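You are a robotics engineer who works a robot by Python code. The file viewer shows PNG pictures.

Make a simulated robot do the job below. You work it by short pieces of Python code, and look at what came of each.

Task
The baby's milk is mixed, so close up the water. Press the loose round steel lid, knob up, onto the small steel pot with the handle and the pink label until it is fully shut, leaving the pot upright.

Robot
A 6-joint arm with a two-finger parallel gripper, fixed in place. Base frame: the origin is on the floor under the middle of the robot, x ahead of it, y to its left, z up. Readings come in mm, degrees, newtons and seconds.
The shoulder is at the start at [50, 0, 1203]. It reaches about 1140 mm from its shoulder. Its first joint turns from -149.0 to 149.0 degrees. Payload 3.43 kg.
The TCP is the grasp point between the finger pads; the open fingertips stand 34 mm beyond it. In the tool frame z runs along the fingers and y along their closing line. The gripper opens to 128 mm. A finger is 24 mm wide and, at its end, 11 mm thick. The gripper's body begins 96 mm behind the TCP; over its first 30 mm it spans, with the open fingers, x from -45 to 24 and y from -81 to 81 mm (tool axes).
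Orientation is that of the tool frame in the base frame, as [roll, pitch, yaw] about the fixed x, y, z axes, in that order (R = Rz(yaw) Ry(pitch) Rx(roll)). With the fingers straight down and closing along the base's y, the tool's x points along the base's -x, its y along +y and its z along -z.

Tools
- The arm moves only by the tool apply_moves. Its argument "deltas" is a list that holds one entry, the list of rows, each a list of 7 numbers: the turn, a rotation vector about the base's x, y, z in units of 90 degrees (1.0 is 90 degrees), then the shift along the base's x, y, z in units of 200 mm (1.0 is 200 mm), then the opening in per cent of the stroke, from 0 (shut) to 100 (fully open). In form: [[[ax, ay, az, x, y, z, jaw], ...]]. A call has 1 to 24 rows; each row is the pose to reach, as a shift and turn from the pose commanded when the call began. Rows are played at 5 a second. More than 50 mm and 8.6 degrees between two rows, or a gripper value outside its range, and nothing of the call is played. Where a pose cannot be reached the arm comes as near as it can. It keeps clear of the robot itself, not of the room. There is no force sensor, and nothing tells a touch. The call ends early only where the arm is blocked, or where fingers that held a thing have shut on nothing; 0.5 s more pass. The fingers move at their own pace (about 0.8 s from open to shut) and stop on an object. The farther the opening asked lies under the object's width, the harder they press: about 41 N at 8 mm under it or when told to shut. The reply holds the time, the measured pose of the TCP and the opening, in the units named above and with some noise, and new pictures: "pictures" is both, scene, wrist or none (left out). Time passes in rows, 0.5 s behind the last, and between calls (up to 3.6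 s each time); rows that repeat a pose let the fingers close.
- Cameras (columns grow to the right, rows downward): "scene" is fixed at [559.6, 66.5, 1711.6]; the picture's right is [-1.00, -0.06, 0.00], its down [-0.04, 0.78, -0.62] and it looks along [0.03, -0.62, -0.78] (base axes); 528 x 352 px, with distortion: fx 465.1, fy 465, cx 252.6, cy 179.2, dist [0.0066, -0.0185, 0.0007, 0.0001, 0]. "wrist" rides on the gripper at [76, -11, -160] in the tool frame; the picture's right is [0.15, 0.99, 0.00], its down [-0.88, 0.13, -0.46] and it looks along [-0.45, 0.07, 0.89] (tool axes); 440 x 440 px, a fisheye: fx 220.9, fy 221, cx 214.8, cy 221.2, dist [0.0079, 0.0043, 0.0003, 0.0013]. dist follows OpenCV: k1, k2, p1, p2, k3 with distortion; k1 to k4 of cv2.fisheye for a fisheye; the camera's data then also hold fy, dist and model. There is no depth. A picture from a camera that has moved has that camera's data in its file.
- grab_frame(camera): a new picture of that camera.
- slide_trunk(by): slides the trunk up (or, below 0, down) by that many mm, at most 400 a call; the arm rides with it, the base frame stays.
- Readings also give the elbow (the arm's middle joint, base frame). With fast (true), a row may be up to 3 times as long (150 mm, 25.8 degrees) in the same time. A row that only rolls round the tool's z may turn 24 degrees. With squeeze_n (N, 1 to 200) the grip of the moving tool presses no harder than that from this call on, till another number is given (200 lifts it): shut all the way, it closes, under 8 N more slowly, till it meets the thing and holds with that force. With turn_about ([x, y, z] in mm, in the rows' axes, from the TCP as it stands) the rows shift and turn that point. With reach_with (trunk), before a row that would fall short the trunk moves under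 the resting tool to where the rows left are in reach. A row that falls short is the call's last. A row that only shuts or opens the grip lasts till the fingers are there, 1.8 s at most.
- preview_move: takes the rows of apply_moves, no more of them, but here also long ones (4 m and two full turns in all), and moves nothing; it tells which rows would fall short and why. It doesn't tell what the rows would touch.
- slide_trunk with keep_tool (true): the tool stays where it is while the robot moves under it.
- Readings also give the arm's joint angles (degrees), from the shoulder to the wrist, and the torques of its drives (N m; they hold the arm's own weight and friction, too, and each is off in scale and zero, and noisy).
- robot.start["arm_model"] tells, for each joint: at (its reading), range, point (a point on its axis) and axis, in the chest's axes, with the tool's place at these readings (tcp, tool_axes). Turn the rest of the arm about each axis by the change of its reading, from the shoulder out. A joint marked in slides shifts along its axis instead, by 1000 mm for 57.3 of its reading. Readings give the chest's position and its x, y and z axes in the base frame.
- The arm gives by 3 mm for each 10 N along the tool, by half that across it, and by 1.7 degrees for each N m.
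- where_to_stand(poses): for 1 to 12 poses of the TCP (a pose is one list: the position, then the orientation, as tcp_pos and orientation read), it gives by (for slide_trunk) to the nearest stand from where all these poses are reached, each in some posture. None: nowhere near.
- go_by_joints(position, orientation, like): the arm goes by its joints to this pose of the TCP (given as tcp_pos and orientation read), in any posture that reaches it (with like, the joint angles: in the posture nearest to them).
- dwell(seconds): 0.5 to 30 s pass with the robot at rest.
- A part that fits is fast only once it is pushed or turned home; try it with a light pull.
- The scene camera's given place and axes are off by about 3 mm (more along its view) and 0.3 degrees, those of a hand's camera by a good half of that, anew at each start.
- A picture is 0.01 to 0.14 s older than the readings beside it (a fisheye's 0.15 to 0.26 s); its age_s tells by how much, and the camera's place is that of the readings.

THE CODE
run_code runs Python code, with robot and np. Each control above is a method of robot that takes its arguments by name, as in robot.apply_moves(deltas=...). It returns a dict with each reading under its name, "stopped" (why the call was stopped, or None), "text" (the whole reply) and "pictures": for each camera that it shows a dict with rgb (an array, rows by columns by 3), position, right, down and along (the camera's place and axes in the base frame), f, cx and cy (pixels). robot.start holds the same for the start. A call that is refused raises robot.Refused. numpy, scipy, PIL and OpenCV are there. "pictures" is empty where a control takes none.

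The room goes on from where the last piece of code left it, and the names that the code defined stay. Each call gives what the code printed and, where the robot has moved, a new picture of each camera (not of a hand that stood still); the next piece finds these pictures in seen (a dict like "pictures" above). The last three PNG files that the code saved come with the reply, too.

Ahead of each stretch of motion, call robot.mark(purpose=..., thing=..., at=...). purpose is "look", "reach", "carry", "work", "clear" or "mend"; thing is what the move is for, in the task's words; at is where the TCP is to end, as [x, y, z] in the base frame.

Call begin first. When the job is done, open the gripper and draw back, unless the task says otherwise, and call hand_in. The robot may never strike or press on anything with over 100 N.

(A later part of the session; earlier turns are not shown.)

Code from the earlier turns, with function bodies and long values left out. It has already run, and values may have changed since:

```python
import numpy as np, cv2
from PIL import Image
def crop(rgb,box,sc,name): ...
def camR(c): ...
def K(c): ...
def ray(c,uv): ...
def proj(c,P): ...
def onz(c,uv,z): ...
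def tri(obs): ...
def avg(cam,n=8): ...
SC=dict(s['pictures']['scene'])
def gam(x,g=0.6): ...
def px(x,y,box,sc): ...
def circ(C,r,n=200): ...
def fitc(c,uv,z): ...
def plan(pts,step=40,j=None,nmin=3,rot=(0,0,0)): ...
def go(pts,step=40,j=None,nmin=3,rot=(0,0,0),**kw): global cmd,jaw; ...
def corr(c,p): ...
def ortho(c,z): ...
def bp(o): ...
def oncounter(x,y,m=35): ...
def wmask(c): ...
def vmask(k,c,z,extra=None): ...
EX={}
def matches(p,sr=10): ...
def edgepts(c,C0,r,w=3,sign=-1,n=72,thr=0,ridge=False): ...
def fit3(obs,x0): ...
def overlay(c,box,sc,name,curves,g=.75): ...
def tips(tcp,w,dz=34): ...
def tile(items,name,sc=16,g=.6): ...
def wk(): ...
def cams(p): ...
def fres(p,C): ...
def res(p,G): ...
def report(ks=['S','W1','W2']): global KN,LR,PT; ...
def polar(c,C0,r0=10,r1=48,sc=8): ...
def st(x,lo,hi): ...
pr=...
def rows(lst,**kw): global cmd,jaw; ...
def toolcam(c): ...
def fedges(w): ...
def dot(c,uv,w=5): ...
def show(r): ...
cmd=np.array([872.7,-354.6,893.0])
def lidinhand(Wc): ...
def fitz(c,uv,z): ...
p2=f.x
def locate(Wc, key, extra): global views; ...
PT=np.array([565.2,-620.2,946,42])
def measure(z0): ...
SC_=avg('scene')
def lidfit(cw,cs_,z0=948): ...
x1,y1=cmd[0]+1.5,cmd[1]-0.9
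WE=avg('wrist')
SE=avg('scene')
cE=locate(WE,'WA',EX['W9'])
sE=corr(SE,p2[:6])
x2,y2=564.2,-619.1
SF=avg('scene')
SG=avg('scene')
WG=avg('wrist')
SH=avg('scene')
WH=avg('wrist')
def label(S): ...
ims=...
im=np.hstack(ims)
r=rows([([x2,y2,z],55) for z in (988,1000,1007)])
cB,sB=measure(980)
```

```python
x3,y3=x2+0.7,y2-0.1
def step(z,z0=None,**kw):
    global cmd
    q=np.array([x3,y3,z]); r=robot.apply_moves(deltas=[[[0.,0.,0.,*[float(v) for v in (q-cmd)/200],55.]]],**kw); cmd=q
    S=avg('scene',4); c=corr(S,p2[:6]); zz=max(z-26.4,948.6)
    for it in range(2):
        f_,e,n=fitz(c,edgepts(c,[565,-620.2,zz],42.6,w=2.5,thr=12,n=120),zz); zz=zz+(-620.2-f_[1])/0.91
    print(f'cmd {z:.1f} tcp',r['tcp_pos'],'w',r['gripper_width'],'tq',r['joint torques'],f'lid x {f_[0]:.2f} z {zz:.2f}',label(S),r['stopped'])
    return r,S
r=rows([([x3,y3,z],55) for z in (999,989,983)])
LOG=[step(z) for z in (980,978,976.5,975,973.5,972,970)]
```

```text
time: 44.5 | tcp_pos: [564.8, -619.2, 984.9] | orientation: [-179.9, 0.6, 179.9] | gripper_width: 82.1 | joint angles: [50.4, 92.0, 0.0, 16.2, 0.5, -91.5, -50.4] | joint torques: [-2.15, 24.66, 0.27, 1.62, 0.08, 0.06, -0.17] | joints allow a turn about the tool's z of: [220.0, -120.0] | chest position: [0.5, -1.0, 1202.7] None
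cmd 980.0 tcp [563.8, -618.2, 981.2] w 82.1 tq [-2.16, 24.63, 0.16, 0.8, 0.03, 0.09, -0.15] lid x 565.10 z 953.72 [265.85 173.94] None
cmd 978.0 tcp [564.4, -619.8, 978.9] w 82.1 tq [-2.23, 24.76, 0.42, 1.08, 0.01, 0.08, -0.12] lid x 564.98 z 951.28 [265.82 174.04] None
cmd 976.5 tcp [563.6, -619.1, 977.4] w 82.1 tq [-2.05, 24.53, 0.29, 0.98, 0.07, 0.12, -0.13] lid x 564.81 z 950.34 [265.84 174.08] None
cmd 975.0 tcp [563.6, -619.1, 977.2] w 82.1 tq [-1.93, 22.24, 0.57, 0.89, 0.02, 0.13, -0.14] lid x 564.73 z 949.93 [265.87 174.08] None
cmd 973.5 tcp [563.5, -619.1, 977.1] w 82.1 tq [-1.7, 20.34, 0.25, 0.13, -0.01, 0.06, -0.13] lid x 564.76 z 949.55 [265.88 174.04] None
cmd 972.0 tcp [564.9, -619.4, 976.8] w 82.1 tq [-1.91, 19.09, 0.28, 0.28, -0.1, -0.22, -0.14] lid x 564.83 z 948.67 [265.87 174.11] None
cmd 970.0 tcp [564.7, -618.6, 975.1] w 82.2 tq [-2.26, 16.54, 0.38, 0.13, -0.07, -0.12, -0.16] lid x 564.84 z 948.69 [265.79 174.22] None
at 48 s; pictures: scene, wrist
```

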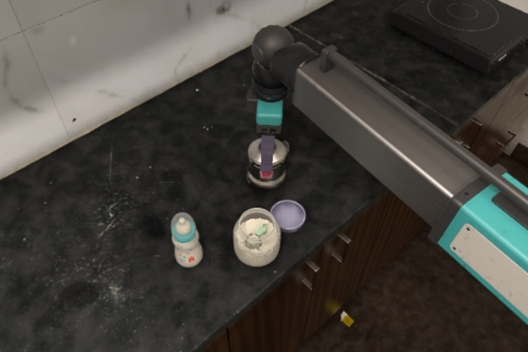

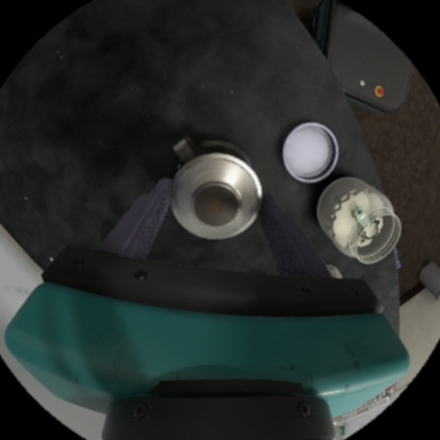

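```python
lidinhand(avg('wrist'))
robot.mark(purpose='work',thing='check the steel lid with a light pull',at=[564,-619,976])
r,S=step(972.5)
for i in range(4):
    tq=r['joint torques'][1]
    if tq>=25.4: break
    dz=min(max((25.6-tq)/2.0,0.3),1.5)
    if cmd[2]+dz>975.9: break
    r,S=step(cmd[2]+dz)
lidinhand(avg('wrist'))
```

```text
rim [-0.33 -0.96 41.77] rms 0.2 106 dot-rim [-0.1   0.27]
cmd 972.5 tcp [564.7, -618.6, 974.9] w 82.5 tq [-2.04, 21.03, 0.56, 0.35, -0.01, -0.16, -0.15] lid x 564.81 z 948.63 [265.8  174.26] None
cmd 974.0 tcp [564.7, -618.6, 974.9] w 82.5 tq [-2.03, 24.73, 0.49, 0.76, -0.02, -0.14, -0.13] lid x 564.82 z 948.64 [265.8  174.23] None
cmd 974.4 tcp [564.7, -618.6, 974.9] w 82.5 tq [-1.92, 24.2, 0.36, 1.18, -0.05, -0.12, -0.15] lid x 564.83 z 948.66 [265.79 174.22] None
cmd 975.1 tcp [564.7, -619.6, 975.8] w 82.5 tq [-2.68, 26.08, 0.26, 1.59, 0.05, 0.11, -0.09] lid x 565.02 z 948.78 [265.75 174.25] None
rim [ 0.08 -0.89 41.99] rms 0.16 107 dot-rim [0.08 0.18]
at 49 s; pictures: scene, wrist
```

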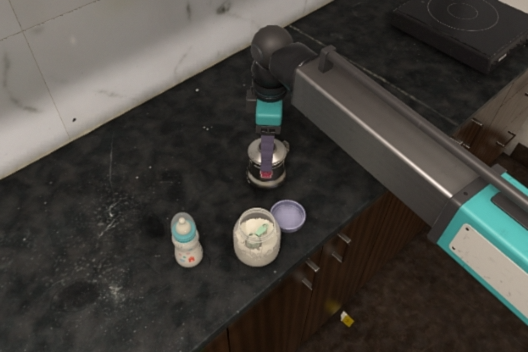

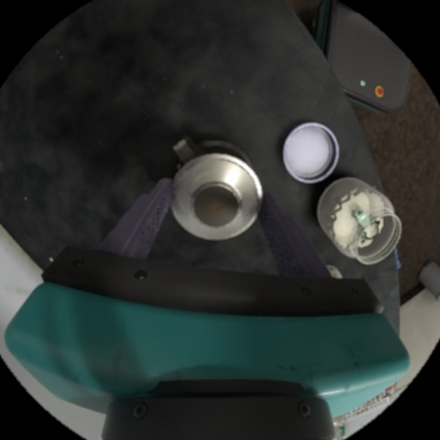

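```python
robot.mark(purpose='work',thing='press the steel lid home on the small steel pot',at=[564.5,-619,975])
r=rows([([x3,y3,972.5],55),([x3,y3,970.5],55)])
robot.mark(purpose='clear',thing='the shut steel pot',at=[565,-619,1110])
r=rows([([x3,y3,973],55),([x3,y3,973],80)],squeeze_n=200)
assert r['gripper_width']>95
r=go([[x3,y3,1110]],step=38,j=100)
WZ=avg('wrist'); SZ=avg('scene')
cZ=locate(WZ,'WA',None); sZ=corr(SZ,p2[:6]); x=lidfit(cZ,sZ); print(label(SC),label(SZ))
k0=x[:3]+[0,0,15.5]; print('knob',tri([(cZ,dot(cZ,proj(cZ,k0)[0],6)),(sZ,dot(sZ,proj(sZ,k0)[0],4))]))
overlay(sZ,(230,115,305,195),12,'a.png',[],g=.65)
im=np.hstack([gam(S['rgb'],.8)[120:290,150:330] for S in (SC,SZ)]); crop(im,(0,0,360,170),4,'b.png')
```

```text
time: 50.1 | tcp_pos: [564.2, -619.6, 975.3] | orientation: [-179.8, 0.3, 180.0] | gripper_width: 82.5 | joint angles: [50.3, 91.3, 0.0, 16.3, 0.1, -91.0, -50.2] | joint torques: [-2.5, 19.66, 0.28, 1.0, 0.24, 0.07, -0.2] | joints allow a turn about the tool's z of: [220.0, -120.0] | chest position: [-0.0, -0.6, 1202.8] None
time: 51.1 | tcp_pos: [563.9, -618.3, 974.9] | orientation: [-179.8, 0.3, 180.0] | gripper_width: 102.3 | joint angles: [50.3, 91.3, 0.0, 16.3, 0.1, -90.9, -50.2] | joint torques: [-1.74, 25.37, 0.37, 0.85, 0.05, 0.03, -0.17] | joints allow a turn about the tool's z of: [220.0, -120.0] | chest position: [0.4, -0.9, 1202.7] None
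time: 52.8 | tcp_pos: [563.9, -619.0, 1111.3] | orientation: [-179.6, 0.5, -180.0] | gripper_width: 126.3 | joint angles: [50.3, 100.9, 0.0, 17.0, 0.1, -100.3, -50.3] | joint torques: [-2.09, 24.7, 0.39, 5.37, 0.02, -0.06, -0.13] | joints allow a turn about the tool's z of: [220.0, -120.0] | chest position: [0.5, -1.0, 1202.7] None
pose fix [ 0.31  0.46  0.18 -0.14 -0.09 -0.01] 145
lid [ 565.39 -620.18  948.65   42.65] 0.39875527163234564 scene at 948 (array([ 565.21, -620.73,   42.69]), np.float64(0.52), 106) wrist (array([ 565.64, -620.18,   42.75]), np.float64(0.22), 120)
[265.88 173.81] [265.85 173.82]
knob (array([ 565.29, -620.58,  964.26]), [array([ 0.05, -0.13]), array([-0.09, -0.03])])
at 53 s; pictures: scene, wrist, a.png, b.png
```

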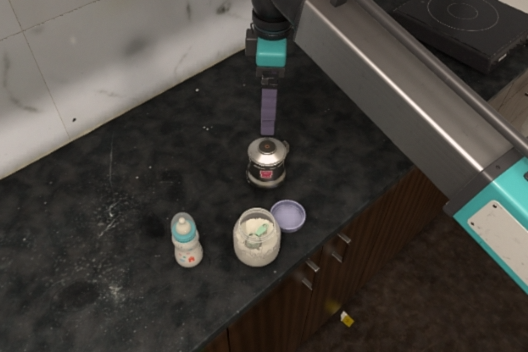

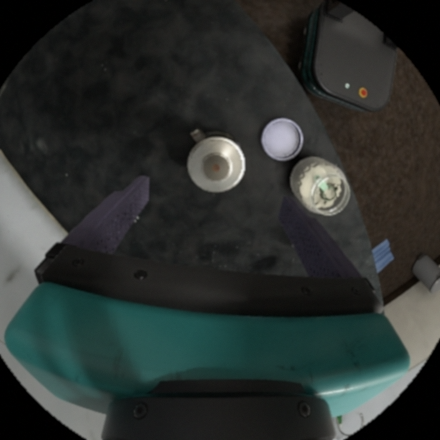

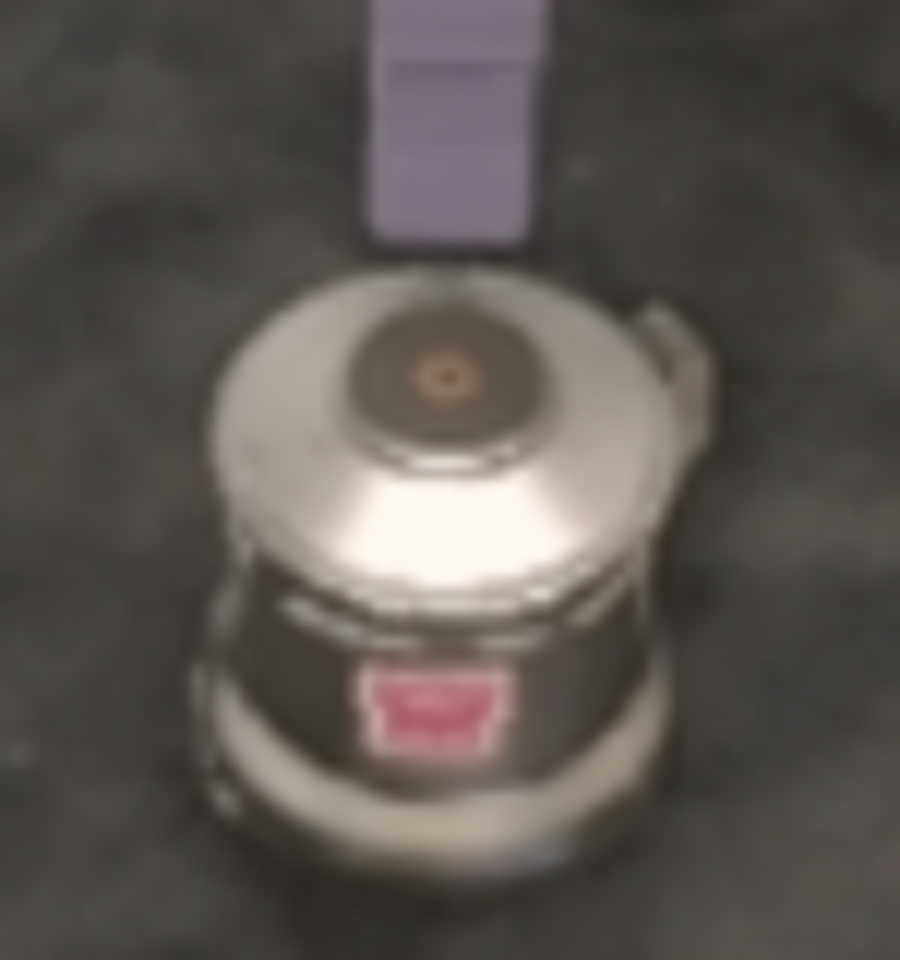

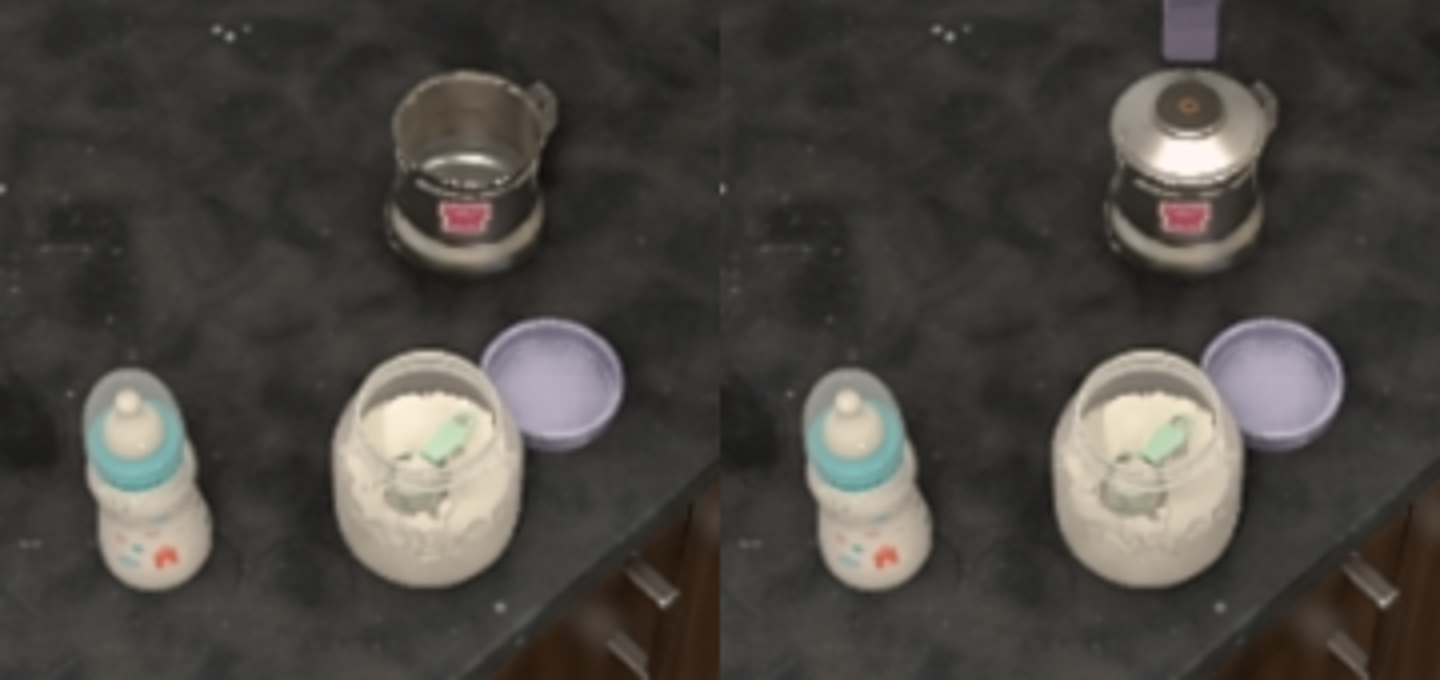

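Request:
hand_in()

```text
Handed in.
```

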